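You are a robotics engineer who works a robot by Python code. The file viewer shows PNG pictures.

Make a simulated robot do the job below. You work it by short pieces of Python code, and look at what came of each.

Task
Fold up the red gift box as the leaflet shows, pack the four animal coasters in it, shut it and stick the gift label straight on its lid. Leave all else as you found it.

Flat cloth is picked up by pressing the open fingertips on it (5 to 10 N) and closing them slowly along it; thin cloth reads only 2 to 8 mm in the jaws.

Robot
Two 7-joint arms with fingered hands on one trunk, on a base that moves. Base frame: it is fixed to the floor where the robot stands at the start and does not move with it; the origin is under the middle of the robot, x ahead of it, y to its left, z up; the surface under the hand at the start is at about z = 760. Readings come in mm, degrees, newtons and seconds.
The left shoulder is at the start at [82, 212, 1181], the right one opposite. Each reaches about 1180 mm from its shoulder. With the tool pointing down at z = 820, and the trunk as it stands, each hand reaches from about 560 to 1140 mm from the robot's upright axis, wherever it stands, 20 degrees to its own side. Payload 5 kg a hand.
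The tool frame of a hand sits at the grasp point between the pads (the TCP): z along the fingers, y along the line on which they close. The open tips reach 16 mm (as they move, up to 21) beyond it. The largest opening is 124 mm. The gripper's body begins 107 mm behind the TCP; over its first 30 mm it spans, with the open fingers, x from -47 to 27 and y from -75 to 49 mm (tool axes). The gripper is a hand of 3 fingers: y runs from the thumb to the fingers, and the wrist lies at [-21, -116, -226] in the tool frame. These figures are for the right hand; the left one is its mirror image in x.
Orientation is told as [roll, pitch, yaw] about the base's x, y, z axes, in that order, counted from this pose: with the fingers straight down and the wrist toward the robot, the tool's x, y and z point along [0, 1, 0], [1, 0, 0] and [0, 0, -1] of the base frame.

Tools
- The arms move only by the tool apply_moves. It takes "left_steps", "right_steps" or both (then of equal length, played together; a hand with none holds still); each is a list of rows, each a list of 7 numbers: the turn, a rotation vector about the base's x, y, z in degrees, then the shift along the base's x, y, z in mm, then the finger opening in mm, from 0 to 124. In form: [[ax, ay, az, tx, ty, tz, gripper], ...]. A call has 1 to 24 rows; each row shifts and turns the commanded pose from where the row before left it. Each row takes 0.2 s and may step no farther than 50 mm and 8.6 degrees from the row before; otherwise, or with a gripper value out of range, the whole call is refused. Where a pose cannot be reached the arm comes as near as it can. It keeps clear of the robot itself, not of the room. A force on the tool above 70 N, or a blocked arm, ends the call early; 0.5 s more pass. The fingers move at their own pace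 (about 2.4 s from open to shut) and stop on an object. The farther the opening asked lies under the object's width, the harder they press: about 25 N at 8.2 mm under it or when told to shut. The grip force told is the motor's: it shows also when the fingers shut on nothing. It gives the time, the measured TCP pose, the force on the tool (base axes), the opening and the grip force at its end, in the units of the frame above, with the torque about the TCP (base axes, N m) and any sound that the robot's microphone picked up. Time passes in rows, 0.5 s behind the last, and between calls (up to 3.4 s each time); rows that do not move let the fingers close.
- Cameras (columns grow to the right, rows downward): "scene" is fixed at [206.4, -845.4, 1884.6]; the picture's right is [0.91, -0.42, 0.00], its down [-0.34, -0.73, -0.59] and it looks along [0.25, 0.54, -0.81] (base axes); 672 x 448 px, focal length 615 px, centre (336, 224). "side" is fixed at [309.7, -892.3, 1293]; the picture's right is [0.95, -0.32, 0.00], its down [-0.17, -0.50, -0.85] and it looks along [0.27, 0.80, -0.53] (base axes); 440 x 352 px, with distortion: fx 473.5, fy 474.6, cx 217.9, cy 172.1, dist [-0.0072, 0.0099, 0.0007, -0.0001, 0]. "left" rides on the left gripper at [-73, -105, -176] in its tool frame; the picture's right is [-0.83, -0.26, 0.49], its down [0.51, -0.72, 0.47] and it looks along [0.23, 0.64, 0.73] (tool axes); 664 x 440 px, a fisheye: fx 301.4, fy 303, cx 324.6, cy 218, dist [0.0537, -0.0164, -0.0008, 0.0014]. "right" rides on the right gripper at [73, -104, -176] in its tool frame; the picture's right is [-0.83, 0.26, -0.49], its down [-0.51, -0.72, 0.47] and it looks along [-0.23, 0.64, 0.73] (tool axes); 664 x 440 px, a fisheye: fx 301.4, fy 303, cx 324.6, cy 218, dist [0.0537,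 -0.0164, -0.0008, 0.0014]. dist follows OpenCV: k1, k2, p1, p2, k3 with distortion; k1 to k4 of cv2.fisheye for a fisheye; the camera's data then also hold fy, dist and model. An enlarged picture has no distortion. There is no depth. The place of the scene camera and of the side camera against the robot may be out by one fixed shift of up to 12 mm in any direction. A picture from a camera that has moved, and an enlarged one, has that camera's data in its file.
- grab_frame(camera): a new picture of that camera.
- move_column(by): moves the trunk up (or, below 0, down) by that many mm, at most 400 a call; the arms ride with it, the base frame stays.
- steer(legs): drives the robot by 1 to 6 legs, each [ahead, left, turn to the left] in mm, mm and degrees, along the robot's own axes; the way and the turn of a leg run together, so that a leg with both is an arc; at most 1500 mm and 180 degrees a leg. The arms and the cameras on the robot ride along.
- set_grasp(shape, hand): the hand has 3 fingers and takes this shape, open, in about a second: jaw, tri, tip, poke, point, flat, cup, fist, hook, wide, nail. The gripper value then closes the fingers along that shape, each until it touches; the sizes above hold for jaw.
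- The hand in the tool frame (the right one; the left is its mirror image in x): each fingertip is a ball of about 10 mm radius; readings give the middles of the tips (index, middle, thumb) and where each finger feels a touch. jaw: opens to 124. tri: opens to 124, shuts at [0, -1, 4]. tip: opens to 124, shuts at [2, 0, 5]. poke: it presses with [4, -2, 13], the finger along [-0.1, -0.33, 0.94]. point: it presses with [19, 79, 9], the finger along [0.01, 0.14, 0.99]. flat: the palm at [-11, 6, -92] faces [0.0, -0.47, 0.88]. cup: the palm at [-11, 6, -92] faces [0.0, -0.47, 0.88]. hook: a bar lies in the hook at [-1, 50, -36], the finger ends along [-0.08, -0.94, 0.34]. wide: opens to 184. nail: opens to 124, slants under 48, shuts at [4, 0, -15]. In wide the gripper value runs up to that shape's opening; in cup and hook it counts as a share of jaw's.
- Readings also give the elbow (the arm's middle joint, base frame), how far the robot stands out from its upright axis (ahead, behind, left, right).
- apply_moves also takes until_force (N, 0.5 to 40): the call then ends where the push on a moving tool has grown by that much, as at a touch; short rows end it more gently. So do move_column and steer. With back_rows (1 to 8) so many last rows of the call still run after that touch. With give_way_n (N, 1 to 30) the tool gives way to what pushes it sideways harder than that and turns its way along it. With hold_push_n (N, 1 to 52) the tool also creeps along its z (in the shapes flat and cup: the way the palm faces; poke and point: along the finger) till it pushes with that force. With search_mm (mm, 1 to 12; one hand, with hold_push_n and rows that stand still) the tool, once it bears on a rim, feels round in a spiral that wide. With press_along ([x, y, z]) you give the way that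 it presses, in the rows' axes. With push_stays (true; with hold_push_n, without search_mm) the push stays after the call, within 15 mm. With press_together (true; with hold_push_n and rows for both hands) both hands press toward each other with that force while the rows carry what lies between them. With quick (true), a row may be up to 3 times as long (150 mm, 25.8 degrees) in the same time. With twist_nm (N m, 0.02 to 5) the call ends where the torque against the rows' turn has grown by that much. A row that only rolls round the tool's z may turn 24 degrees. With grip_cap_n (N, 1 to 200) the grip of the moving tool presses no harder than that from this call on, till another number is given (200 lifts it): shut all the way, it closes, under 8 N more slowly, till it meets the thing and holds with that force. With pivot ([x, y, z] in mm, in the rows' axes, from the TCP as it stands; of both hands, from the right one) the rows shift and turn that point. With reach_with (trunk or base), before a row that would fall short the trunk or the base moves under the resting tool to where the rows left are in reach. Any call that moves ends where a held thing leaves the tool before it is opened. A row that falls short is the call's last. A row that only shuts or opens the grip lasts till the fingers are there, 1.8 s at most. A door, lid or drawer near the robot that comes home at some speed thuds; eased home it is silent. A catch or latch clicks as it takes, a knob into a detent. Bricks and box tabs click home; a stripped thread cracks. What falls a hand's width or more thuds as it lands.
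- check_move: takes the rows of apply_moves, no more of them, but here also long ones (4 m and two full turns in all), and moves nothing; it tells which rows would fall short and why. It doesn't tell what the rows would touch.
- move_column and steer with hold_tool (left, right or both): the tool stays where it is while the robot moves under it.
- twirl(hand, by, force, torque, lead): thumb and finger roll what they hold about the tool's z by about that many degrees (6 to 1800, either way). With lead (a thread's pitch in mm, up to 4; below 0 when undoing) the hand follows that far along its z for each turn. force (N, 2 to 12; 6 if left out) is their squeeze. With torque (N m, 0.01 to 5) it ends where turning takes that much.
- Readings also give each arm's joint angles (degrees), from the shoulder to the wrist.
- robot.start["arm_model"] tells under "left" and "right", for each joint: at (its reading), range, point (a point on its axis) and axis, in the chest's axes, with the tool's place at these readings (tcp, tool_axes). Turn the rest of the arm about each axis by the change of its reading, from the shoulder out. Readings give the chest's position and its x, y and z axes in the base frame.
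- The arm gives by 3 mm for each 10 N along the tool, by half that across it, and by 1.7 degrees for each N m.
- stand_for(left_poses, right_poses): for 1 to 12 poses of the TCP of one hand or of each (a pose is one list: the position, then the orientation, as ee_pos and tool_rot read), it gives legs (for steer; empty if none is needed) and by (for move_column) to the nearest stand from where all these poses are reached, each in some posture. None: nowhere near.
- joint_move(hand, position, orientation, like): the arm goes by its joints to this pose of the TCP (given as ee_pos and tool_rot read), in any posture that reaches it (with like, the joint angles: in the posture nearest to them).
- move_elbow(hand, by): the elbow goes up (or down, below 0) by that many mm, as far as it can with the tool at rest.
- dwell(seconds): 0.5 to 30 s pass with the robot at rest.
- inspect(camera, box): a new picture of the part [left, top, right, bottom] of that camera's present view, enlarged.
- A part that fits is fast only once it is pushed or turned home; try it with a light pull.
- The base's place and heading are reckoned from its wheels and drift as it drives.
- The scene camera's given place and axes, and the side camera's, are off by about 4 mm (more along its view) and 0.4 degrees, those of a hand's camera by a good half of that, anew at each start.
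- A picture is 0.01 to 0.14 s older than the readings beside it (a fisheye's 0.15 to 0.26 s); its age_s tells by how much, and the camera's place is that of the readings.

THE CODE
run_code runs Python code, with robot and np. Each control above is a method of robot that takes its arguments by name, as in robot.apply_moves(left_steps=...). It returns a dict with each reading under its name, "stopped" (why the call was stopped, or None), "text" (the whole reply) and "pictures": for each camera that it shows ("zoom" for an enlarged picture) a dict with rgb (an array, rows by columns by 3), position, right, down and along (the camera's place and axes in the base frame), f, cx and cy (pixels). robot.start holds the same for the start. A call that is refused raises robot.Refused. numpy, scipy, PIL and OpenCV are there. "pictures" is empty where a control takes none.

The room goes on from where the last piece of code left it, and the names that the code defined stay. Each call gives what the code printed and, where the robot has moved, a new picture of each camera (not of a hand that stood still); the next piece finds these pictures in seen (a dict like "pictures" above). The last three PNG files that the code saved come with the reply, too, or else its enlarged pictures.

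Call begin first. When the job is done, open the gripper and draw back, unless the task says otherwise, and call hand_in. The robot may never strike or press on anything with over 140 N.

Request:
begin()

```text
The code runs in /workdir/runs/start0.
clock: 0.0
left_ee_pos: [723.2, 82.9, 953.6]
left_tool_rot: [0.0, 0.0, 0.1]
left_force: [-0.9, 0.4, -0.6]
left_torque: [-0.03, 0.0, 0.03]
left_gripper_width: 123.5
left_finger_force: 0.0
left_shape: jaw
left_fingertips: [[-9.3, 71.2, 4.2], [15.6, 70.6, 4.8], [-0.4, -72.1, 2.7]]
left_joint angles: [72.2, 16.4, -26.9, 118.0, 17.9, -113.1, 34.1]
left_elbow: [412.9, 329.5, 853.2]
right_ee_pos: [535.1, -414.9, 961.6]
right_tool_rot: [0.1, 0.0, 0.0]
right_force: [-0.5, -0.1, -0.1]
right_torque: [-0.02, 0.01, 0.01]
right_gripper_width: 123.3
right_finger_force: 0.0
right_shape: jaw
right_fingertips: [[8.7, 70.6, 4.0], [-16.3, 71.7, 5.1], [-0.3, -72.3, 1.5]]
right_joint angles: [39.2, 117.8, -22.8, 137.1, 62.8, -36.1, 62.8]
right_elbow: [85.5, -639.2, 1396.1]
trunk travel left (down, up): [-376.0, 188.0]
robot x, y, heading: [0.9, 2.6, 0.2]
stands out: [820.0, 278.0, 415.0, 737.0]
chest position: [64.5, -0.0, 1191.5]
chest axes: [[0.8555, 0.0, -0.5178], [0.0, 1.0, 0.0], [0.5178, 0.0, 0.8555]]
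at 0 s; pictures: scene, right, left, side
```

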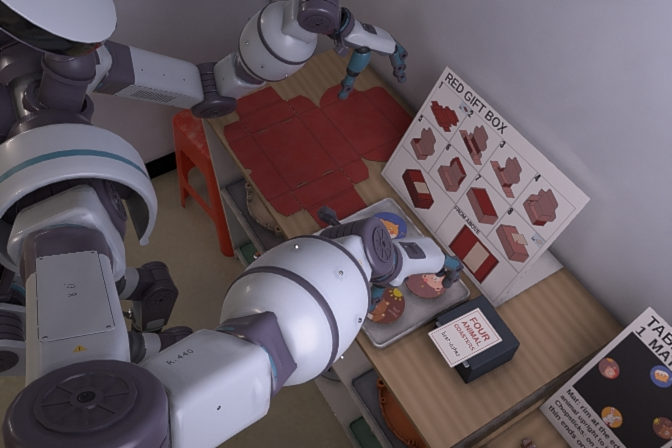

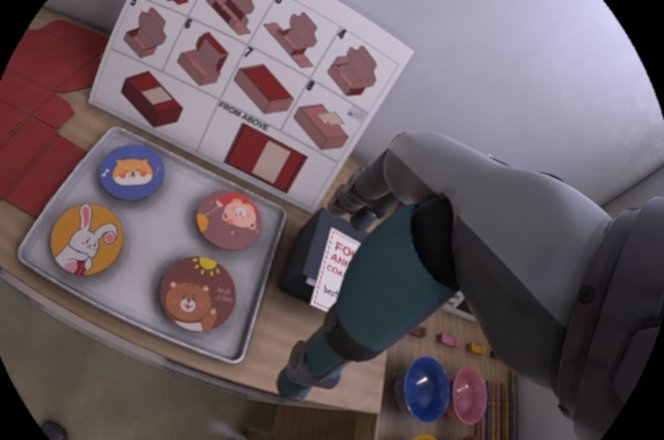

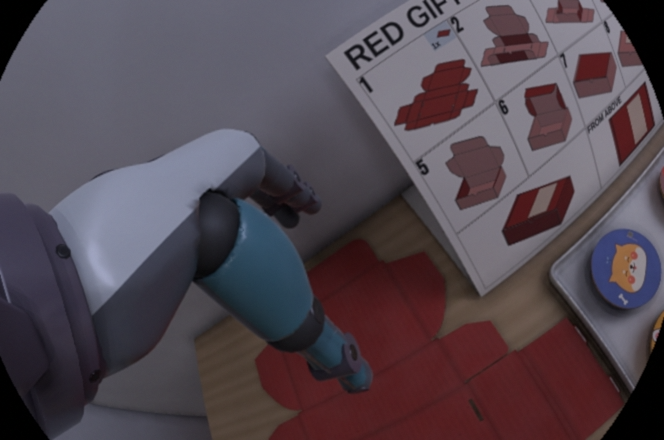

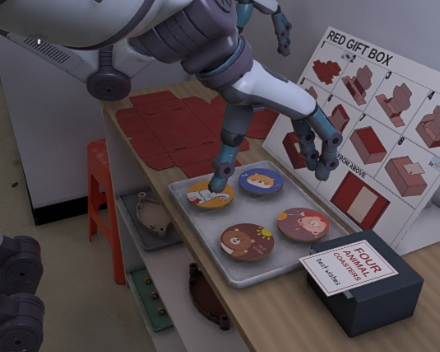

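```python
import time, json
print(robot.start.keys())
print(json.dumps(robot.start['arm_model'], default=str)[:3500])
from PIL import Image
r=robot.inspect(camera='scene', box=[375,55,600,310]); Image.fromarray(r['pictures']['zoom']['rgb']).save('a.png'); print(r['pictures']['zoom']['rgb'].shape, r['pictures']['zoom'].keys())
r=robot.inspect(camera='scene', box=[210,70,420,240]); Image.fromarray(r['pictures']['zoom']['rgb']).save('b.png')
r=robot.inspect(camera='left', box=[330,0,664,300]); Image.fromarray(r['pictures']['zoom']['rgb']).save('c.png')
```

```text
dict_keys(['stopped', 'text', 'clock', 'left_ee_pos', 'left_tool_rot', 'left_force', 'left_torque', 'left_gripper_width', 'left_finger_force', 'left_shape', 'left_fingertips', 'left_joint angles', 'left_elbow', 'right_ee_pos', 'right_tool_rot', 'right_force', 'right_torque', 'right_gripper_width', 'right_finger_force', 'right_shape', 'right_fingertips', 'right_joint angles', 'right_elbow', 'trunk travel left (down, up)', 'robot x, y, heading', 'stands out', 'chest position', 'chest axes', 'pictures', 'arm_model'])
{"left": {"at": [72.19, 16.42, -26.89, 118.0, 17.91, -113.07, 34.1], "range": [[-66.0, 170.0], [-23.0, 147.0], [-147.0, 147.0], [2.0, 144.0], [-164.0, 164.0], [-115.0, 115.0], [-172.0, 172.0]], "point": [[20.0, 127.9, 0.0], [20.0, 211.7, 0.0], [151.1, 252.3, -42.1], [471.1, 331.3, -111.3], [495.3, 260.1, 13.6], [471.2, 105.2, 269.7], [522.2, 105.2, 249.3]], "axis": [[0.0, -1.0, 0.0], [0.3059, 0.0, 0.9521], [-0.9132, -0.2826, 0.2934], [0.1016, -0.8555, -0.5077], [0.0803, 0.5158, -0.8529], [-0.2083, -0.8281, -0.5204], [-0.9283, -0.0002, 0.3718]], "slides": [false, false, false, false, false, false, false], "tcp": [687.0, 83.9, 136.7], "tool_axes": [[-0.0002, 1.0, -0.0001], [0.8556, 0.0003, 0.5176], [0.5176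, 0.0, -0.8556]]}, "right": {"at": [39.15, 117.83, -22.84, 137.11, 62.82, -36.15, 62.82], "range": [[-66.0, 170.0], [-23.0, 147.0], [-147.0, 147.0], [2.0, 144.0], [-164.0, 164.0], [-115.0, 115.0], [-172.0, 172.0]], "point": [[20.0, -128.0, 0.0], [20.0, -211.7, 0.0], [-22.3, -338.7, 52.0], [-87.6, -641.3, 184.5], [49.8, -593.6, 194.6], [305.0, -436.0, 179.5], [356.1, -436.1, 159.0]], "axis": [[0.0, -1.0, 0.0], [-0.7755, 0.0, -0.6314], [-0.2948, -0.8843, 0.3621], [-0.2136, 0.4303, 0.877], [0.8499, 0.5245, -0.0503], [0.3309, -0.457, 0.8256], [0.9282, -0.0001, -0.3721]], "slides": [false, false, false, false, false, false, false], "tcp": [520.8, -414.7, 46.4], "tool_axes": [[0.0002, 1.0, 0.0002], [0.8558, -0.0003, 0.5173], [0.5173, 0.0001, -0.8558]]}}
(448, 672, 3) dict_keys(['position', 'right', 'down', 'along', 'f', 'cx', 'cy', 'age_s', 'rgb'])
at 0 s; pictures: a.png, b.png, c.png
```

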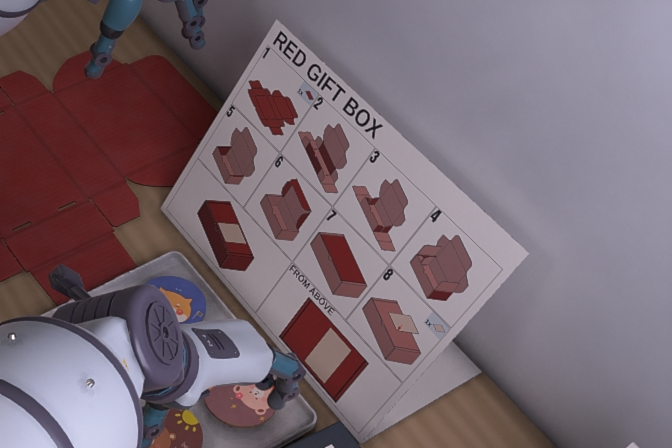

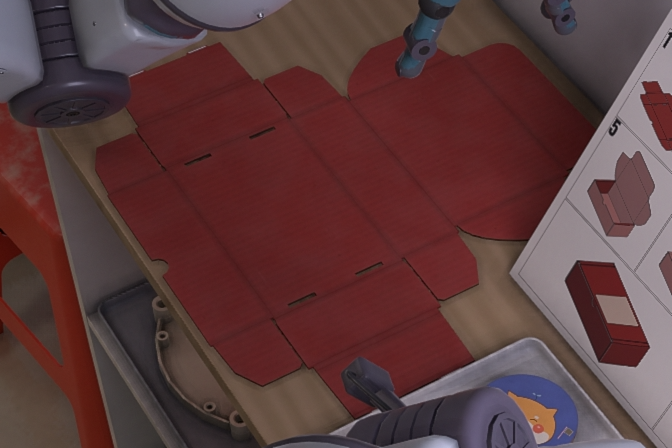

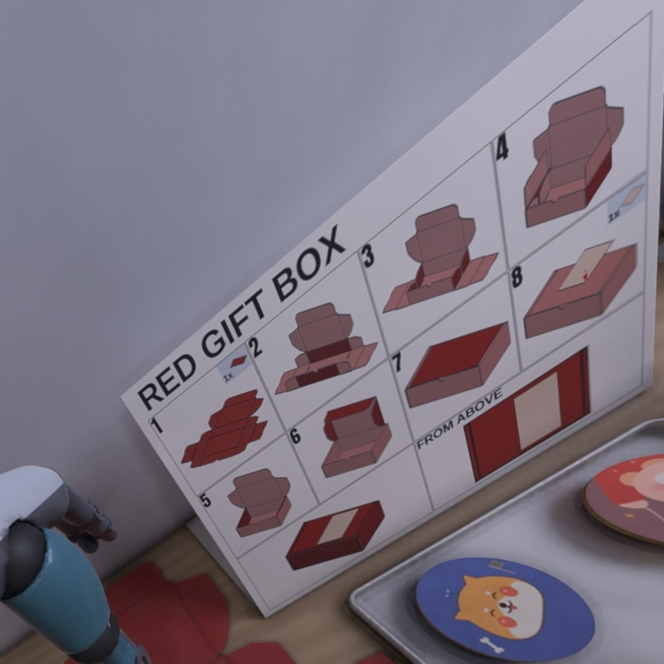

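```python
def zoom(cam, box, name):
    r=robot.inspect(camera=cam, box=box); p=r['pictures']['zoom']; Image.fromarray(p['rgb']).save(name); return p
zoom('left',[380,0,560,150],'a.png')
zoom('left',[430,70,600,260],'b.png')
zoom('right',[90,0,380,210],'c.png')
```

```text
at 0 s; pictures: a.png, b.png, c.png
```

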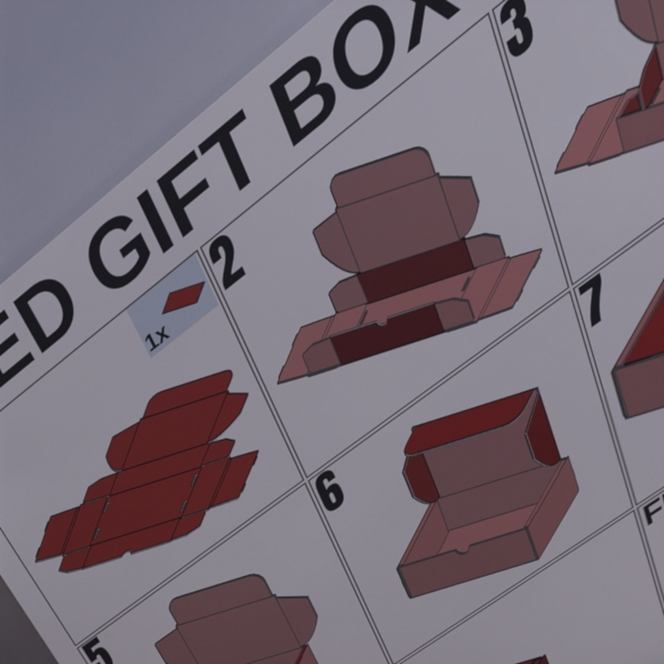

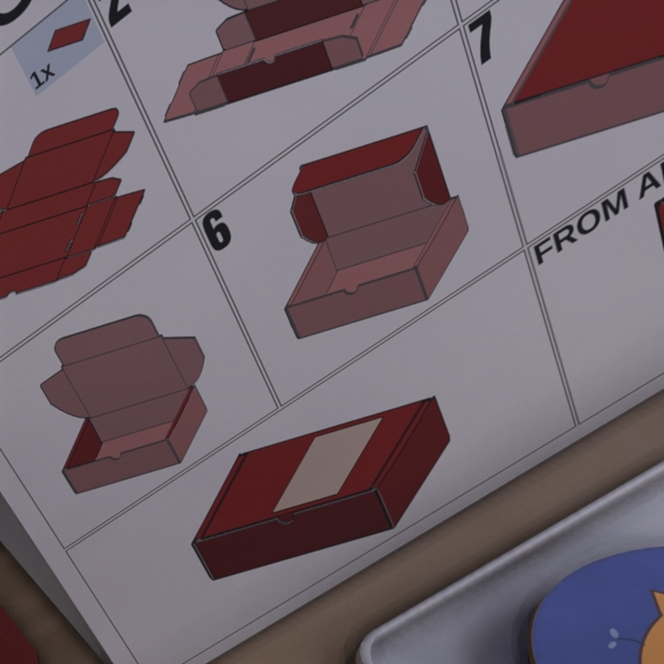

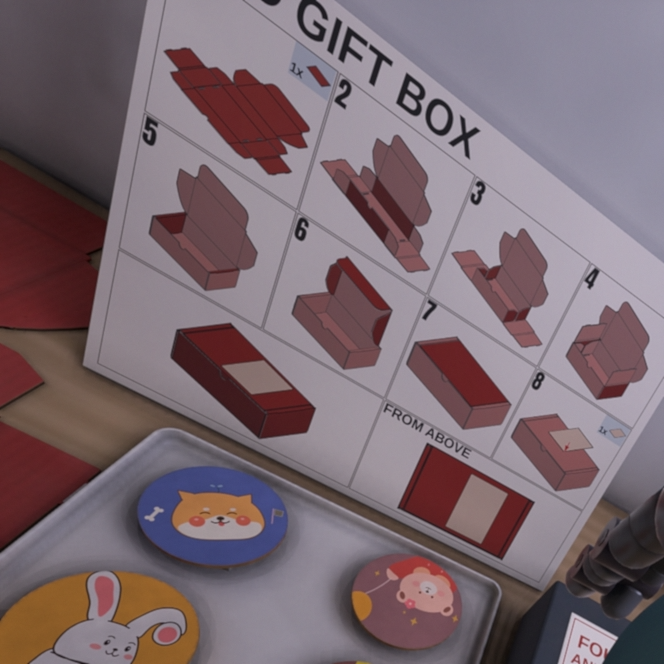

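```python
import cv2
from scipy.spatial.transform import Rotation as Rot
from PIL import ImageDraw
np.set_printoptions(precision=1, suppress=True, linewidth=160)
for k,p in robot.start['pictures'].items():
    print(k,{a:(b if a!='rgb' else b.shape) for a,b in p.items()})
def camR(p): return np.array([p['right'],p['down'],p['along']],float)
def proj(p,X):
    X=np.asarray(X,float); sh=X.shape[:-1]; X=X.reshape(-1,3)
    c=(X-np.array(p['position']))@camR(p).T
    fx=p['f']; fy=p.get('fy',fx); m=p.get('model',None); d=p.get('dist',None)
    if m and 'fish' in m:
        r=np.hypot(c[:,0],c[:,1]); th=np.arctan2(r,c[:,2])
        td=th*(1+d[0]*th**2+d[1]*th**4+d[2]*th**6+d[3]*th**8)
        s=td/np.maximum(r,1e-9); x=c[:,0]*s; y=c[:,1]*s
        bad=th>1.5
    else:
        x=c[:,0]/c[:,2]; y=c[:,1]/c[:,2]; bad=c[:,2]<=0
        if d is not None:
            r2=x*x+y*y; k=1+d[0]*r2+d[1]*r2**2+d[4]*r2**3
            x,y=x*k+2*d[2]*x*y+d[3]*(r2+2*x*x), y*k+d[2]*(r2+2*y*y)+2*d[3]*x*y
    u=np.stack([fx*x+p['cx'],fy*y+p['cy']],-1); u[bad]=-1e4
    return u.reshape(*sh,2)
def ray(p,uv):
    uv=np.asarray(uv,float).reshape(-1,2)
    fx=p['f']; fy=p.get('fy',fx); m=p.get('model',None); d=p.get('dist',None)
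    x=(uv[:,0]-p['cx'])/fx; y=(uv[:,1]-p['cy'])/fy
    if m and 'fish' in m:
        td=np.hypot(x,y); th=td.copy()
        for i in range(30): th=td/(1+d[0]*th**2+d[1]*th**4+d[2]*th**6+d[3]*th**8)
        s=np.sin(th)/np.maximum(td,1e-9); c=np.stack([x*s,y*s,np.cos(th)],-1)
    else:
        if d is not None:
            q=cv2.undistortPoints(uv.reshape(-1,1,2),np.array([[fx,0,p['cx']],[0,fy,p['cy']],[0,0,1]]),np.array(d,float)).reshape(-1,2); x,y=q[:,0],q[:,1]
        c=np.stack([x,y,np.ones_like(x)],-1); c/=np.linalg.norm(c,axis=1,keepdims=True)
    return c@camR(p)
def onz(p,uv,z):
    d=ray(p,uv); o=np.array(p['position'],float); t=(z-o[2])/d[:,2]; return o+d*t[:,None]
def tri(obs):
    A=np.zeros((3,3)); b=np.zeros(3)
    for p,uv in obs:
        d=ray(p,uv)[0]; M=np.eye(3)-np.outer(d,d); A+=M; b+=M@np.array(p['position'],float)
    X=np.linalg.solve(A,b)
    res=[np.linalg.norm(np.cross(X-np.array(p['position']),ray(p,uv)[0])) for p,uv in obs]
    return X,np.array(res)
def ortho(p,xr,yr,z,s=1.5,name=None,grid=50,gain=1.0):
    # picture: up = +x, left = +y
    xs=np.arange(xr[1],xr[0],-1/s); ys=np.arange(yr[1],yr[0],-1/s)
    Y,X=np.meshgrid(ys,xs); P=np.stack([X,Y,np.full_like(X,z)],-1)
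    u=proj(p,P).astype(np.float32)
    im=cv2.remap(np.ascontiguousarray(p['rgb']),u[...,0]-0.0,u[...,1]-0.0,cv2.INTER_CUBIC)
    im=np.clip(im.astype(float)*gain,0,255).astype(np.uint8)
    I=Image.fromarray(im)
    if grid:
        D=ImageDraw.Draw(I,'RGBA')
        for x in range(int(np.ceil(xr[0]/grid))*grid,int(xr[1])+1,grid):
            v=(xr[1]-x)*s; D.line([(0,v),(I.width,v)],fill=(0,255,255,50)); D.text((2,v-10),str(x),fill=(0,255,0,255))
        for y in range(int(np.ceil(yr[0]/grid))*grid,int(yr[1])+1,grid):
            v=(yr[1]-y)*s; D.line([(v,0),(v,I.height)],fill=(0,255,255,50)); D.text((v+2,2),str(y),fill=(0,255,0,255))
    if name: I.save(name)
    return I
S=robot.start['pictures']
ortho(S['scene'],(400,950),(-650,400),760,1.2,'a.png',gain=1.4)
ortho(S['left'],(400,950),(-350,400),760,1.5,'b.png',gain=1.6)
ortho(S['right'],(400,950),(-650,100),760,1.5,'c.png',gain=1.4)
```

```text
scene {'position': array([ 206.4, -845.4, 1884.6]), 'right': array([ 0.9, -0.4,  0. ]), 'down': array([-0.3, -0.7, -0.6]), 'along': array([ 0.3,  0.5, -0.8]), 'f': 615.4, 'cx': 336.0, 'cy': 224.0, 'age_s': 0.112, 'rgb': (448, 672, 3)}
right {'position': array([ 429.5, -343.1, 1137.3]), 'right': array([ 0.3, -0.8,  0.5]), 'down': array([-0.7, -0.5, -0.5]), 'along': array([ 0.6, -0.2, -0.7]), 'f': 301.4, 'cx': 324.6, 'cy': 218.0, 'fy': 303.0, 'dist': array([ 0.1, -0. , -0. ,  0. ]), 'model': 'fisheye', 'age_s': 0.236, 'rgb': (440, 664, 3)}
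left {'position': array([ 618.9,   12.1, 1128.3]), 'right': array([-0.3, -0.8, -0.5]), 'down': array([-0.7,  0.5, -0.5]), 'along': array([ 0.6,  0.2, -0.7]), 'f': 301.4, 'cx': 324.6, 'cy': 218.0, 'fy': 303.0, 'dist': array([ 0.1, -0. , -0. ,  0. ]), 'model': 'fisheye', 'age_s': 0.198, 'rgb': (440, 664, 3)}
side {'position': array([ 309.7, -892.3, 1293. ]), 'right': array([ 0.9, -0.3,  0. ]), 'down': array([-0.2, -0.5, -0.8]), 'along': array([ 0.3,  0.8, -0.5]), 'f': 473.5, 'cx': 217.9, 'cy': 172.1, 'fy': 474.6, 'dist': array([-0.,  0.,  0., -0.,  0.]), 'model': 'radial', 'age_s': 0.096, 'rgb': (352, 440, 3)}
at 0 s; pictures: a.png, b.png, c.png
```

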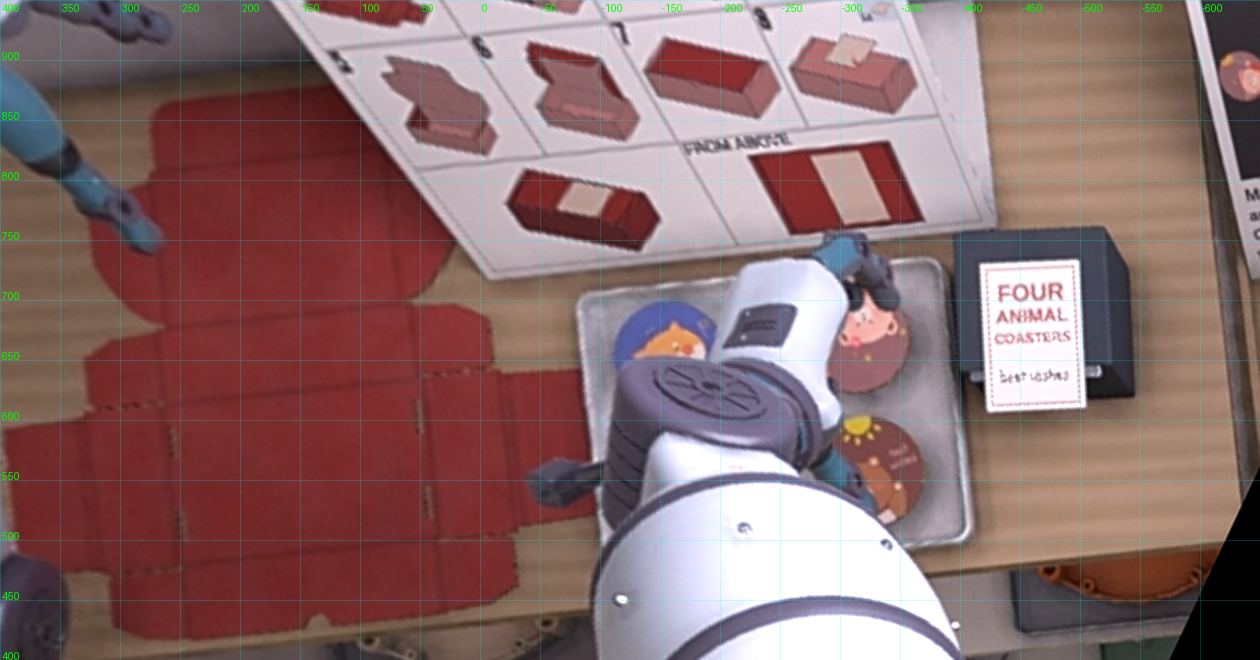

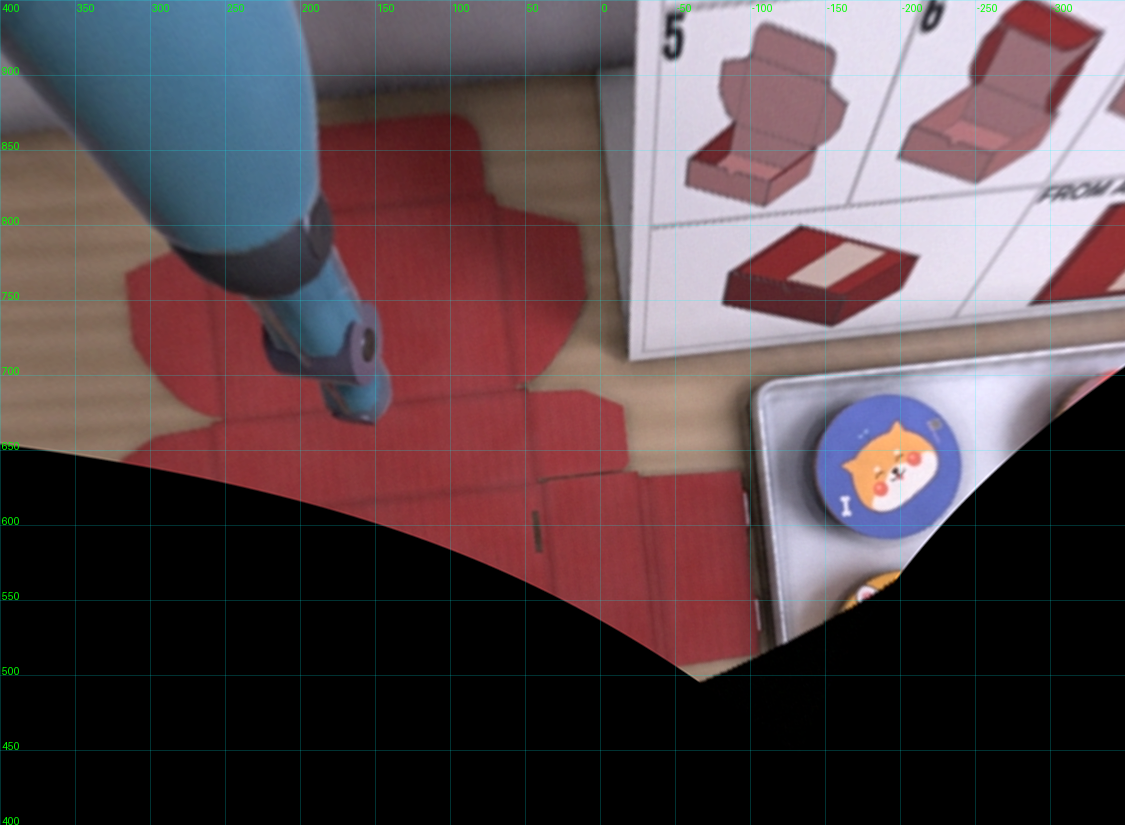

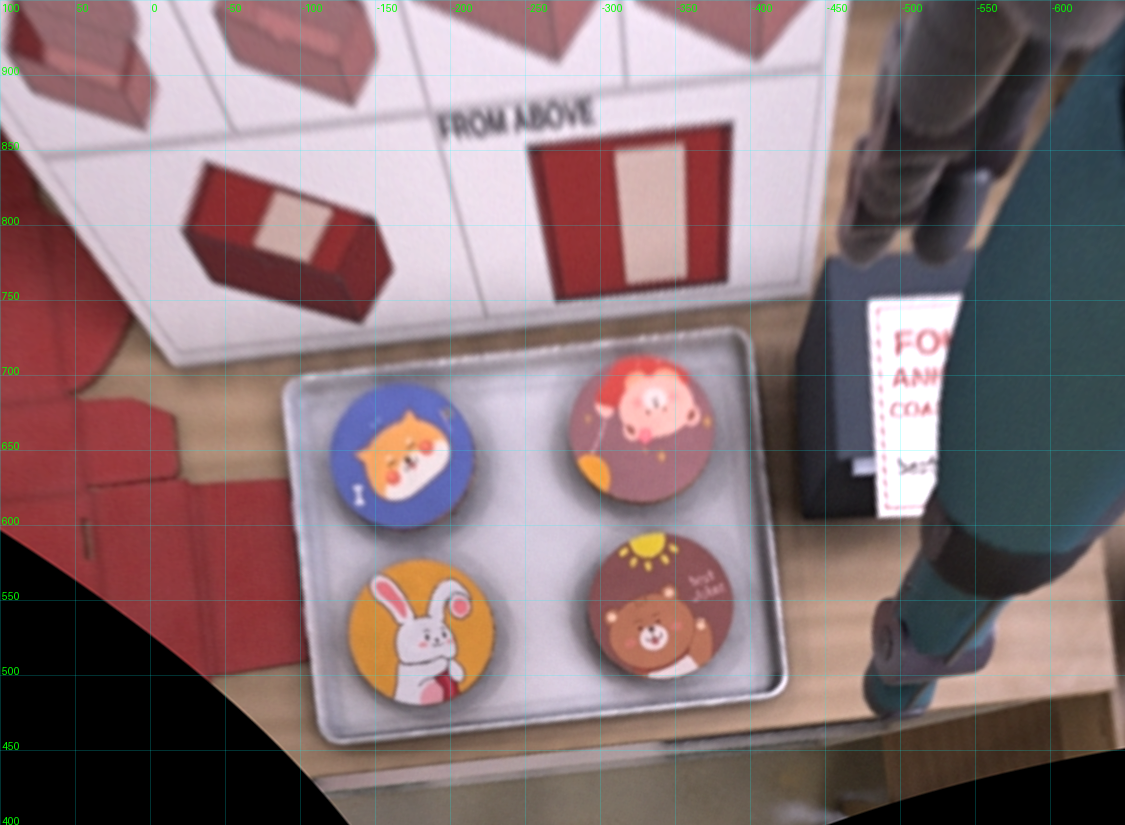

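```python
R0=np.array([[0,1,0],[1,0,0],[0,0,-1]],float).T
def rpy2R(r): return Rot.from_euler('xyz',r,degrees=True).as_matrix()@R0
def R2rpy(R): return Rot.from_matrix(R@R0.T).as_euler('xyz',degrees=True)
def Rv(v): return Rot.from_rotvec(np.radians(v)).as_matrix()
def Rx(a): return Rv([a,0,0])
def Ry(a): return Rv([0,a,0])
def Rz(a): return Rv([0,0,a])
ST=dict(robot.start)
def upd(r):
    for k,v in r.items():
        if k not in('pictures',): ST[k]=v
    return r
def pose(h): return np.array(ST[h+'_ee_pos'],float), rpy2R(ST[h+'_tool_rot'])
def rep(h=None):
    for hh in ([h] if h else ['left','right']):
        print(hh,'pos',np.array(ST[hh+'_ee_pos']),'rot',np.array(ST[hh+'_tool_rot']),'F',np.array(ST[hh+'_force']),'T',list(ST[hh+'_torque']),'w',ST[hh+'_gripper_width'],'ff',ST[hh+'_finger_force'],ST[hh+'_shape'],'q',np.round(ST[hh+'_joint angles']).astype(int))
    if ST.get('stopped'): print('STOPPED',ST['stopped'])
zoom('side',[100,70,290,200],'a.png')
zoom('side',[280,210,440,350],'b.png')
zoom('side',[150,150,350,300],'c.png')
print(robot.start['text'])
print([m for m in dir(robot) if not m.startswith('_')])
```

```text
clock: 0.0
left_ee_pos: [723.2, 82.9, 953.6]
left_tool_rot: [0.0, 0.0, 0.1]
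left_force: [-0.9, 0.4, -0.6]
left_torque: [-0.03, 0.0, 0.03]
left_gripper_width: 123.5
left_finger_force: 0.0
left_shape: jaw
left_fingertips: [[-9.3, 71.2, 4.2], [15.6, 70.6, 4.8], [-0.4, -72.1, 2.7]]
left_joint angles: [72.2, 16.4, -26.9, 118.0, 17.9, -113.1, 34.1]
left_elbow: [412.9, 329.5, 853.2]
right_ee_pos: [535.1, -414.9, 961.6]
right_tool_rot: [0.1, 0.0, 0.0]
right_force: [-0.5, -0.1, -0.1]
right_torque: [-0.02, 0.01, 0.01]
right_gripper_width: 123.3
right_finger_force: 0.0
right_shape: jaw
right_fingertips: [[8.7, 70.6, 4.0], [-16.3, 71.7, 5.1], [-0.3, -72.3, 1.5]]
right_joint angles: [39.2, 117.8, -22.8, 137.1, 62.8, -36.1, 62.8]
right_elbow: [85.5, -639.2, 1396.1]
trunk travel left (down, up): [-376.0, 188.0]
robot x, y, heading: [0.9, 2.6, 0.2]
stands out: [820.0, 278.0, 415.0, 737.0]
chest position: [64.5, -0.0, 1191.5]
chest axes: [[0.8555, 0.0, -0.5178], [0.0, 1.0, 0.0], [0.5178, 0.0, 0.8555]]
['Refused', 'start']
at 0 s; pictures: a.png, b.png, c.png
```

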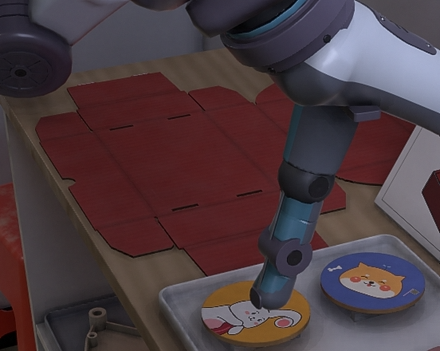

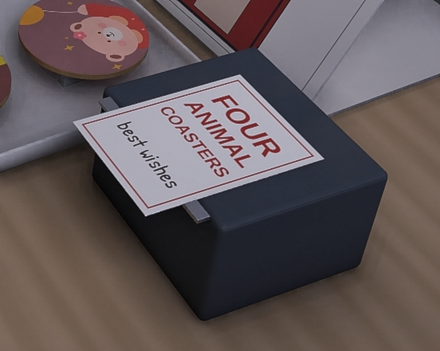

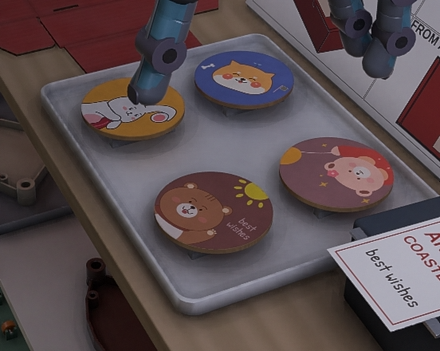

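```python
AM=robot.start['arm_model']
def chest(): return np.array(ST['chest position'],float), np.array(ST['chest axes'],float).T
def fk(h,q,ch=None,allp=False):
    m=AM[h]; R=np.eye(3); t=np.zeros(3); pts=[]; axs=[]
    for i in range(7):
        a=np.array(m['axis'][i],float); a/=np.linalg.norm(a); p=np.array(m['point'][i],float)
        pts.append(R@p+t); axs.append(R@a)
        Ri=Rv(a*(q[i]-m['at'][i])); t=R@(p-Ri@p)+t; R=R@Ri
    cp,cR=ch if ch is not None else chest()
    P=cR@(R@np.array(m['tcp'])+t)+cp; RR=cR@R@np.array(m['tool_axes']).T
    if allp: return P,RR,np.array([cR@p+cp for p in pts]),np.array([cR@a for a in axs])
    return P,RR
for h in ['left','right']:
    P,R,pts,axs=fk(h,ST[h+'_joint angles'],allp=True); print(P,R2rpy(R)); print(pts); print('tool frame', (pts-P)@R); print(np.round(axs@R,2).tolist())
def mkrows(p0,R0_,p1,R1,g0,g1,step=30,astep=7,n=None):
    rv=Rot.from_matrix(R1@R0_.T).as_rotvec(degrees=True); d=np.asarray(p1,float)-p0
    if n is None: n=max(1,int(np.ceil(max(np.linalg.norm(d)/step,np.linalg.norm(rv)/astep))))
    return [list(map(float,list(rv/n)+list(d/n)+[g0+(g1-g0)*(i+1)/n])) for i in range(n)]
GR={'left':124.0,'right':124.0}
def chk(h,p1,R1):
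    p0,R_=pose(h); rows=mkrows(p0,R_,p1,R1,GR[h],GR[h],n=12)
    r=robot.check_move(**{h+'_steps':rows}); print(r['text']); return r
r=chk('left',[600,150,1000],rpy2R([0,20,0]))
print(r.keys())
```

```text
[722.9  83.7 952.8] [0. 0. 0.]
[[  81.6  127.9 1181.1]
 [  81.6  211.7 1181.1]
 [ 172.   252.3 1077.2]
 [ 410.   331.1  852.4]
 [ 495.3  259.9  946.7]
 [ 607.2  105.  1178.3]
 [ 640.3  105.  1134.5]]
tool frame [[  44.3 -641.4 -228.1]
 [ 128.1 -641.4 -228.1]
 [ 168.6 -550.9 -124.2]
 [ 247.4 -312.8  100.6]
 [ 176.2 -227.6    6.2]
 [  21.3 -115.8 -225.5]
 [  21.3  -82.7 -181.6]]
[[-1.0, -0.0, -0.0], [-0.0, 0.75, -0.66], [-0.28, -0.63, -0.72], [-0.86, -0.18, 0.49], [0.52, -0.37, 0.77], [-0.83, -0.45, 0.34], [-0.0, -0.6, -0.8]]
[ 534.7 -414.4  962.2] [ 0.  -0.1  0. ]
[[  81.6 -128.  1181.1]
 [  81.6 -211.7 1181.1]
 [  72.3 -338.7 1247.5]
 [  84.9 -641.4 1394.5]
 [ 207.8 -593.6 1332.2]
 [ 418.5 -435.9 1187.5]
 [ 451.7 -436.  1143.6]]
tool frame [[ 286.9 -452.5 -219.5]
 [ 203.2 -452.5 -219.5]
 [  76.2 -461.8 -285.9]
 [-226.4 -449.2 -433.2]
 [-178.7 -326.4 -370.6]
 [ -21.3 -115.8 -225.5]
 [ -21.4  -82.7 -181.6]]
[[-1.0, -0.0, -0.0], [0.0, -0.99, 0.14], [-0.88, -0.07, -0.46], [0.43, 0.27, -0.86], [0.52, 0.7, 0.48], [-0.46, 0.71, -0.54], [0.0, 0.6, 0.8]]
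every row is in reach
left fingertips at the last pose, as now bent (base frame): [[666.0, 142.0, 972.0], [665.0, 167.0, 971.0], [532.0, 151.0, 1023.0]]
dict_keys(['stopped', 'text', 'every row is in reach', 'left fingertips at the last pose, as now bent (base frame)', 'pictures'])
at 0 s; pictures: scene, side
```

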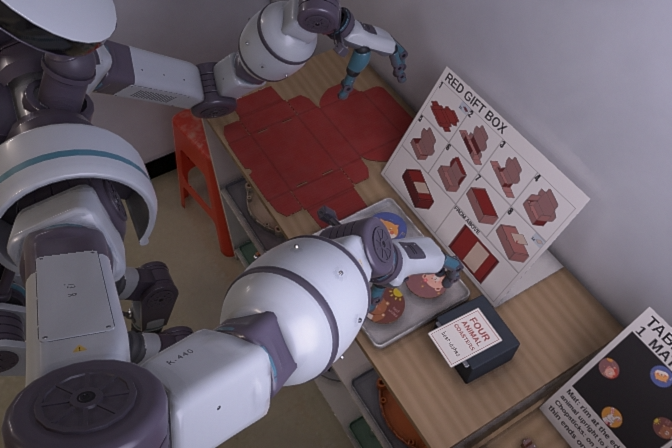

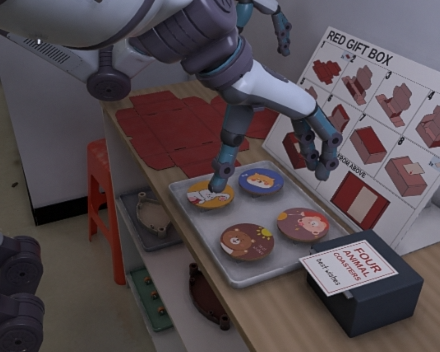

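```python
def planeview(p,O,U,V,w,h,s,name=None,gain=1.0):
    a,b=np.meshgrid(np.arange(0,w,1/s),np.arange(0,h,1/s))
    P=np.asarray(O)+a[...,None]*np.asarray(U)+b[...,None]*np.asarray(V)
    u=proj(p,P).astype(np.float32)
    im=cv2.remap(np.ascontiguousarray(p['rgb']),u[...,0],u[...,1],cv2.INTER_CUBIC)
    im=np.clip(im.astype(float)*gain,0,255).astype(np.uint8)
    if name: Image.fromarray(im).save(name)
    return im
# leaflet corners
TL,res=tri([(S['left'],(327,54)),(S['scene'],(447.5,66.5)),(S['side'],(329,26))]); print(TL,res)
BL,res=tri([(S['left'],(481,296)),(S['scene'],(382,174)),(S['right'],(90,102))]); print(BL,res)
TR,res=tri([(S['right'],(414,51)),(S['scene'],(590,199))]); print(TR,res)
BR=onz(S['right'],(325,222),760)[0]; print(BR)
U=(TR-TL)/np.linalg.norm(TR-TL); V=(BL-TL); V-=U*(V@U); print(np.linalg.norm(TR-TL),np.linalg.norm(V)); V/=np.linalg.norm(V)
z1=zoom('right',[190,70,380,220],'tmp.png')
planeview(z1,TL+U*190+V*130,U,V,240,180,4,'a.png',1.3)
z2=zoom('left',[440,0,664,200],'tmp.png')
planeview(z2,TL+U*80+V*20,U,V,340,230,3.5,'b.png',1.5)
z3=zoom('right',[80,0,260,160],'tmp.png')
planeview(z3,TL+U*0+V*110,U,V,240,190,4,'c.png',1.4);
```

```text
[ 862.4   -3.5 1024.9] [1.7 3.2 1.7]
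[710.9 -18.9 764.3] [1.9 6.5 4.8]
[ 903.9 -420.7 1027.8] [1.6 1.6]
[ 752.2 -465.8  760. ]
419.31188010972943 301.7643144587508
at 0 s; pictures: b.png, tmp.png, c.png
```

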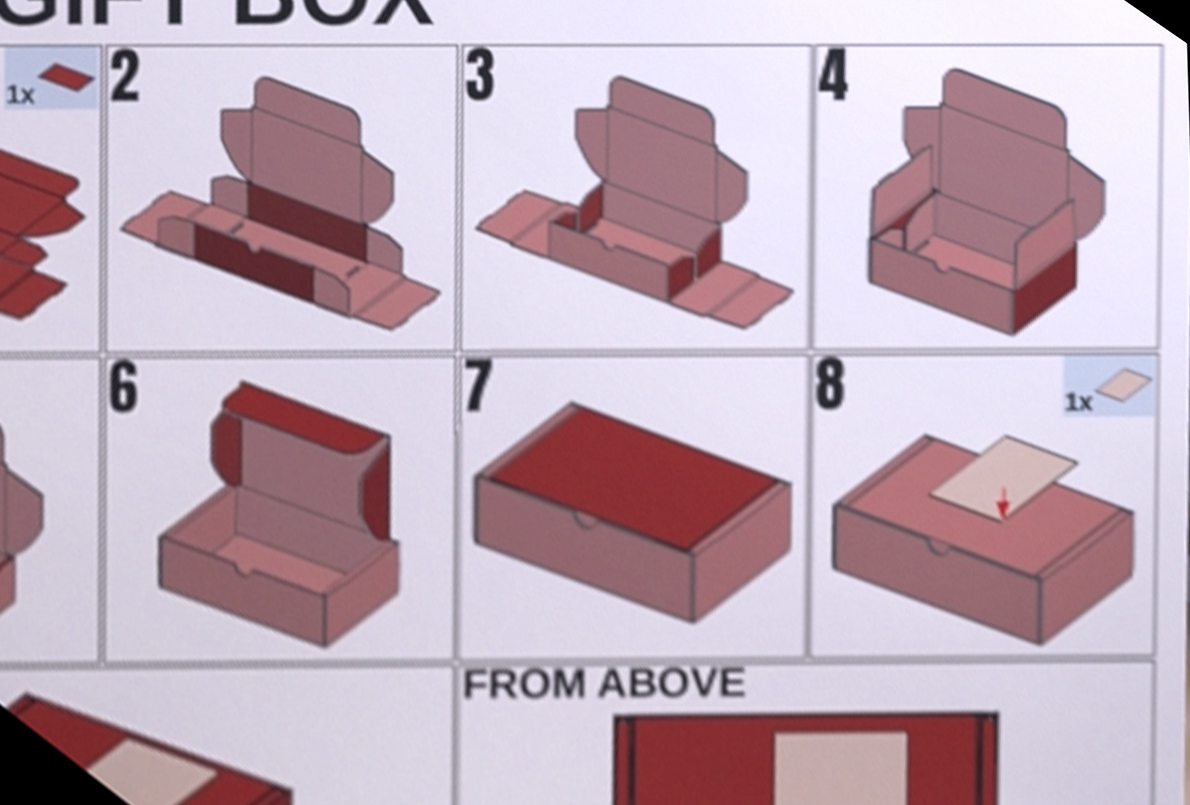

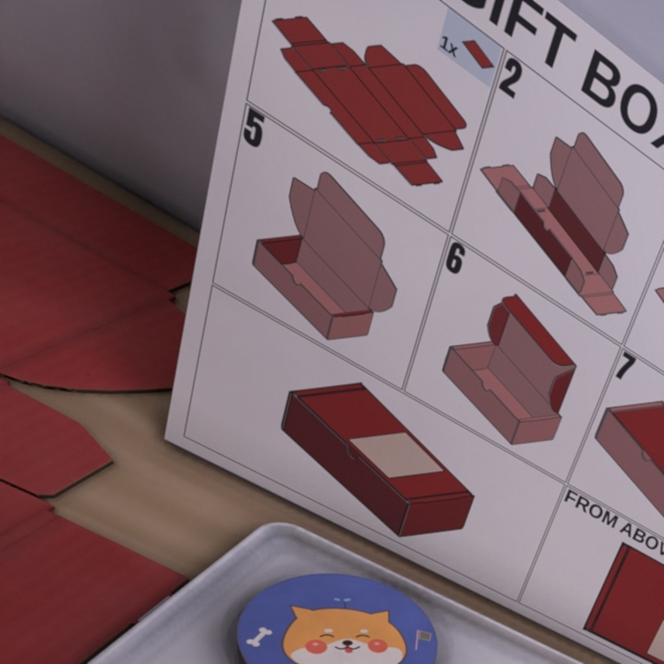

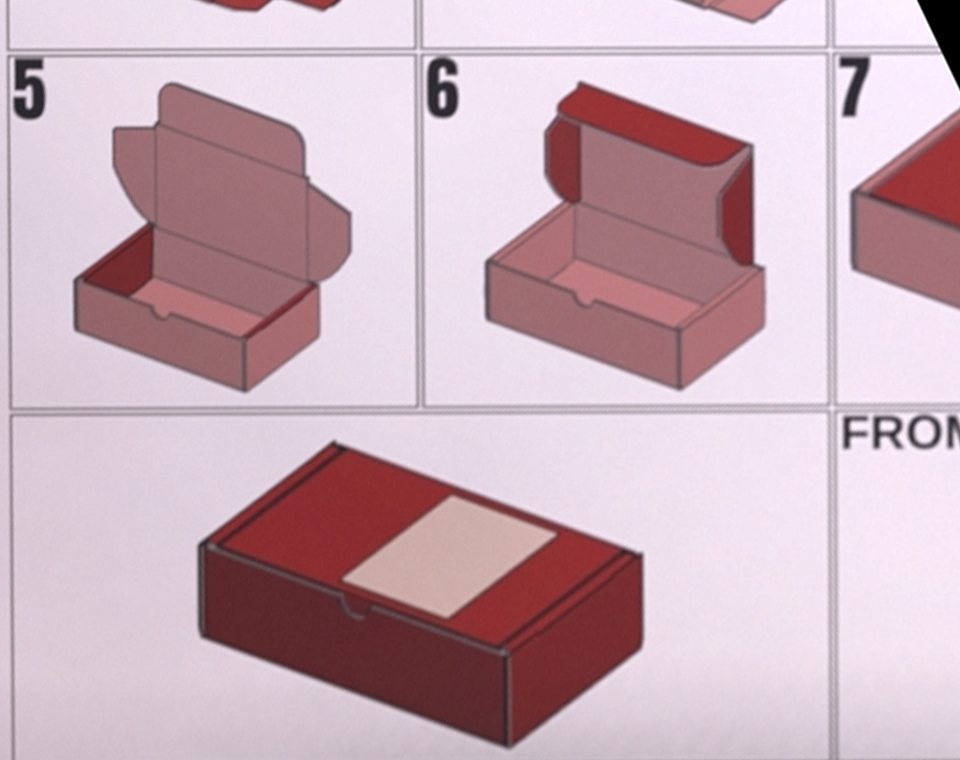

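```python
im=planeview(z1,TL+U*200+V*190,U,V,200,110,5,'a.png',1.3)
g=im.astype(float)
row=g[300,:,:]; red=(row[:,1]<110); idx=np.where(np.diff(red.astype(int)))[0]; print(idx)
col=g[:,510,:]; red=(col[:,1]<130); print(np.where(np.diff(red.astype(int)))[0])
```

```text
[271 507 700 833]
[183 213 501 531]
at 0 s; pictures: a.png
```

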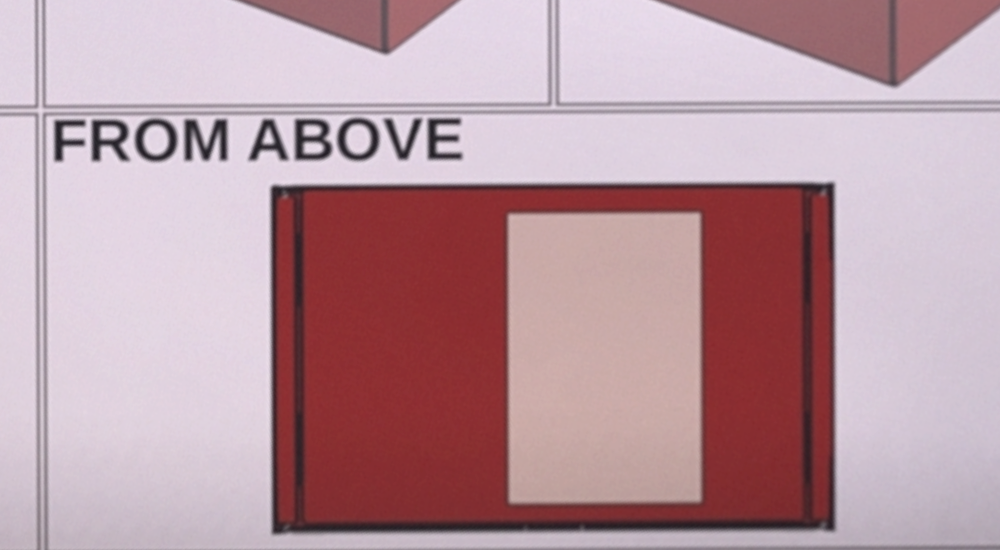

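```python
print('left wall foot', onz(S['scene'],[(150,178),(175,166)],0), onz(S['side'],[(36,226),(86,213)],0))
print('table corners', onz(S['scene'],[(205,118),(320,54),(345,48)],760), onz(S['side'],[(103,104)],760), onz(S['left'],[(195,338),(400,197)],760))
print('stool', tri([(S['scene'],(177,112)),(S['side'],(88,143))]))
ortho(S['scene'],(300,1000),(-100,700),760,1.2,'a.png',gain=1.5)
zoom('scene',[0,0,336,224],'b.png');
```

```text
left wall foot [[213.2 928.9   0. ]
 [322.4 948.6   0. ]] [[ 82.  905.8   0. ]
 [298.1 931.6   0. ]]
table corners [[393.2 353.  760. ]
 [768.9 461.6 760. ]
 [844.8 455.5 760. ]] [[398.2 354.9 760. ]] [[853.4 458.1 760. ]
 [898.2   5.6 760. ]]
stool (array([360.2, 745.8, 449.4]), array([9.1, 9.1]))
at 0 s; pictures: a.png, b.png
```

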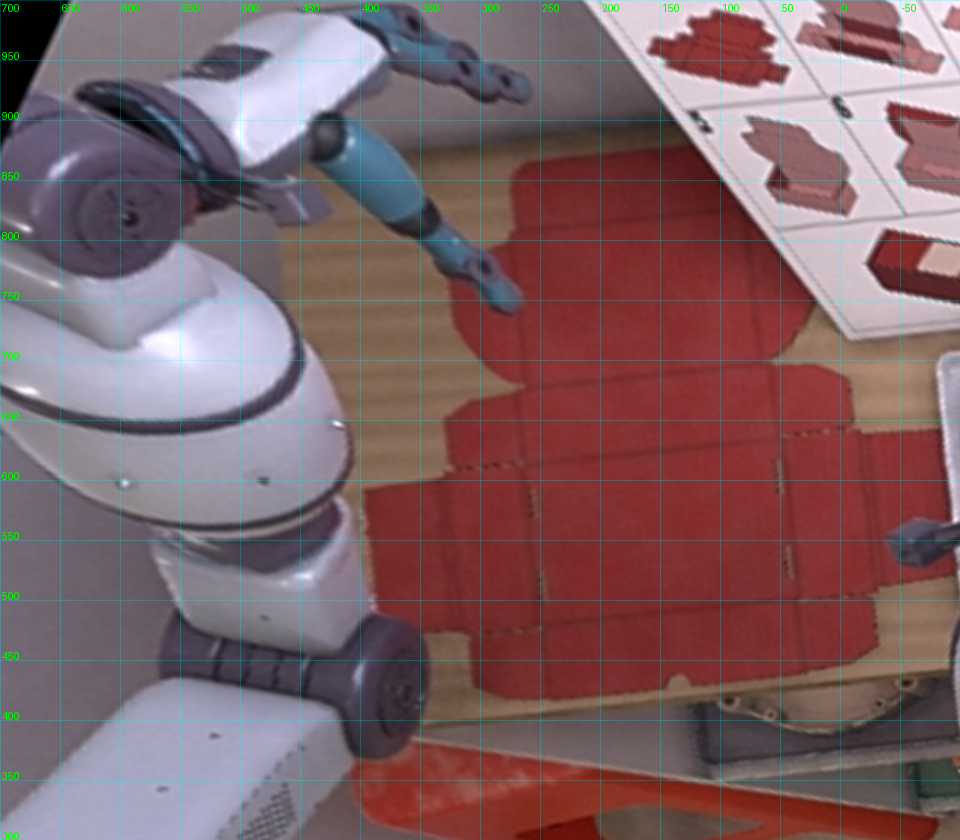

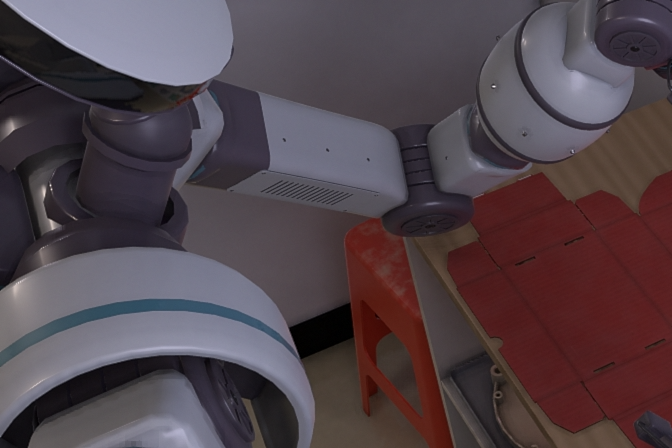

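```python
r=upd(robot.steer(legs=[[-160,75,5]])); print(r['text'])
```

```text
clock: 2.1
left_ee_pos: [553.7, 217.3, 952.5]
left_tool_rot: [-0.1, 0.0, 5.2]
left_force: [0.4, 0.3, -0.2]
left_torque: [0.03, 0.02, 0.02]
left_gripper_width: 123.8
left_finger_force: 0.0
left_shape: jaw
left_fingertips: [[-9.3, 71.2, 4.2], [15.6, 70.6, 4.8], [-0.4, -72.1, 2.7]]
left_joint angles: [72.2, 16.4, -26.9, 118.0, 17.9, -113.1, 34.1]
left_elbow: [218.8, 434.2, 853.0]
right_ee_pos: [410.0, -297.1, 960.9]
right_tool_rot: [0.0, 0.1, 4.9]
right_force: [-0.5, 0.3, -0.2]
right_torque: [0.01, -0.01, 0.0]
right_gripper_width: 123.7
right_finger_force: 0.1
right_shape: jaw
right_fingertips: [[8.7, 70.6, 4.0], [-16.3, 71.7, 5.1], [-0.3, -72.3, 1.5]]
right_joint angles: [39.2, 117.8, -22.8, 137.1, 62.8, -36.2, 62.8]
right_elbow: [-15.8, -562.1, 1394.4]
trunk travel left (down, up): [-376.0, 188.0]
robot x, y, heading: [-157.9, 68.3, 5.1]
stands out: [820.0, 278.0, 415.0, 737.0]
chest position: [-93.9, 74.8, 1192.0]
chest axes: [[0.8518, 0.0756, -0.5184], [-0.0881, 0.9961, 0.0004], [0.5164, 0.0453, 0.8551]]
at 2 s; pictures: scene, right, left, side
```

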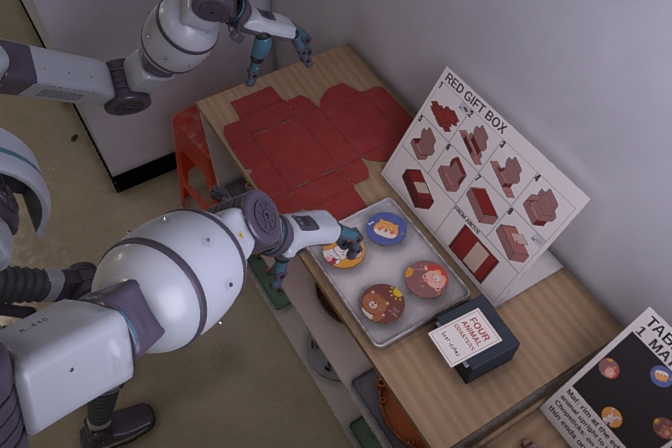

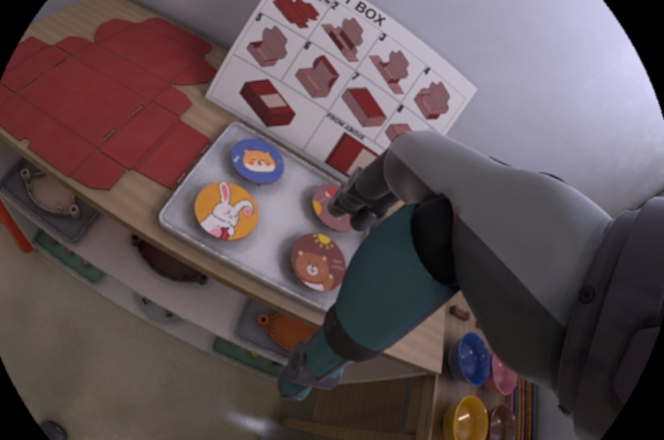

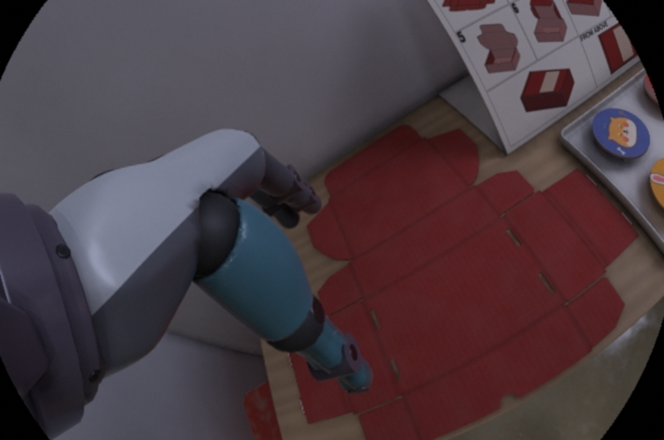

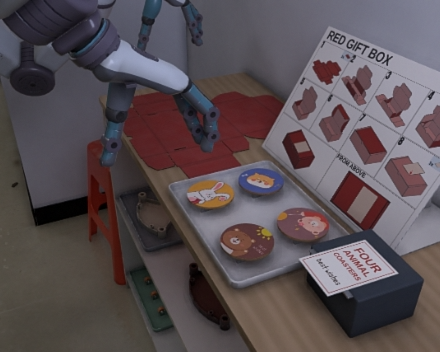

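```python
def Z(cam,box):
    return robot.inspect(camera=cam, box=[int(round(b)) for b in box])['pictures']['zoom']
TH=5.3; WO=np.array([550.,143.,760.]); WR=Rz(TH)
def W(p): return np.asarray(p,float)@WR.T+WO
def toW(p): return (np.asarray(p,float)-WO)@WR
def orthoW(ps,ur,vr,z=0,s=2,name=None,grid=20,gain=1.5,lab=None):
    if isinstance(ps,dict): ps=[ps]
    us=np.arange(ur[1],ur[0],-1/s); vs=np.arange(vr[1],vr[0],-1/s)
    Vv,Uu=np.meshgrid(vs,us); P=W(np.stack([Uu,Vv,np.full_like(Uu,z)],-1))
    out=np.zeros(Uu.shape+(3,),np.uint8)
    for p in ps:
        u=proj(p,P).astype(np.float32); H,Wd=p['rgb'].shape[:2]
        im=cv2.remap(np.ascontiguousarray(p['rgb']),u[...,0],u[...,1],cv2.INTER_CUBIC)
        ok=(u[...,0]>1)&(u[...,0]<Wd-2)&(u[...,1]>1)&(u[...,1]<H-2); out[ok]=im[ok]
    out=np.clip(out.astype(float)*gain,0,255).astype(np.uint8); I=Image.fromarray(out)
    if grid:
        D=ImageDraw.Draw(I,'RGBA')
        for x in range(int(np.ceil(ur[0]/grid))*grid,int(ur[1])+1,grid):
            v=(ur[1]-x)*s; D.line([(0,v),(I.width,v)],fill=(0,255,255,35)); D.text((2,v-10),str(x),fill=(0,255,0,255))
        for y in range(int(np.ceil(vr[0]/grid))*grid,int(vr[1])+1,grid):
            v=(vr[1]-y)*s; D.line([(v,0),(v,I.height)],fill=(0,255,255,35)); D.text((v+2,2),str(y),fill=(0,255,0,255))
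    if name: I.save(name)
    return I
zs=[seen['left'],Z('left',[280,110,500,300]),Z('left',[280,260,470,440]),Z('left',[440,150,660,350]),Z('left',[400,260,600,440])]
orthoW(zs,(-160,360),(-290,330),1,2,'a.png',gain=1.9)
Image.fromarray(zs[3]['rgb']).save('b.png')
```

```text
at 2 s; pictures: a.png, b.png
```

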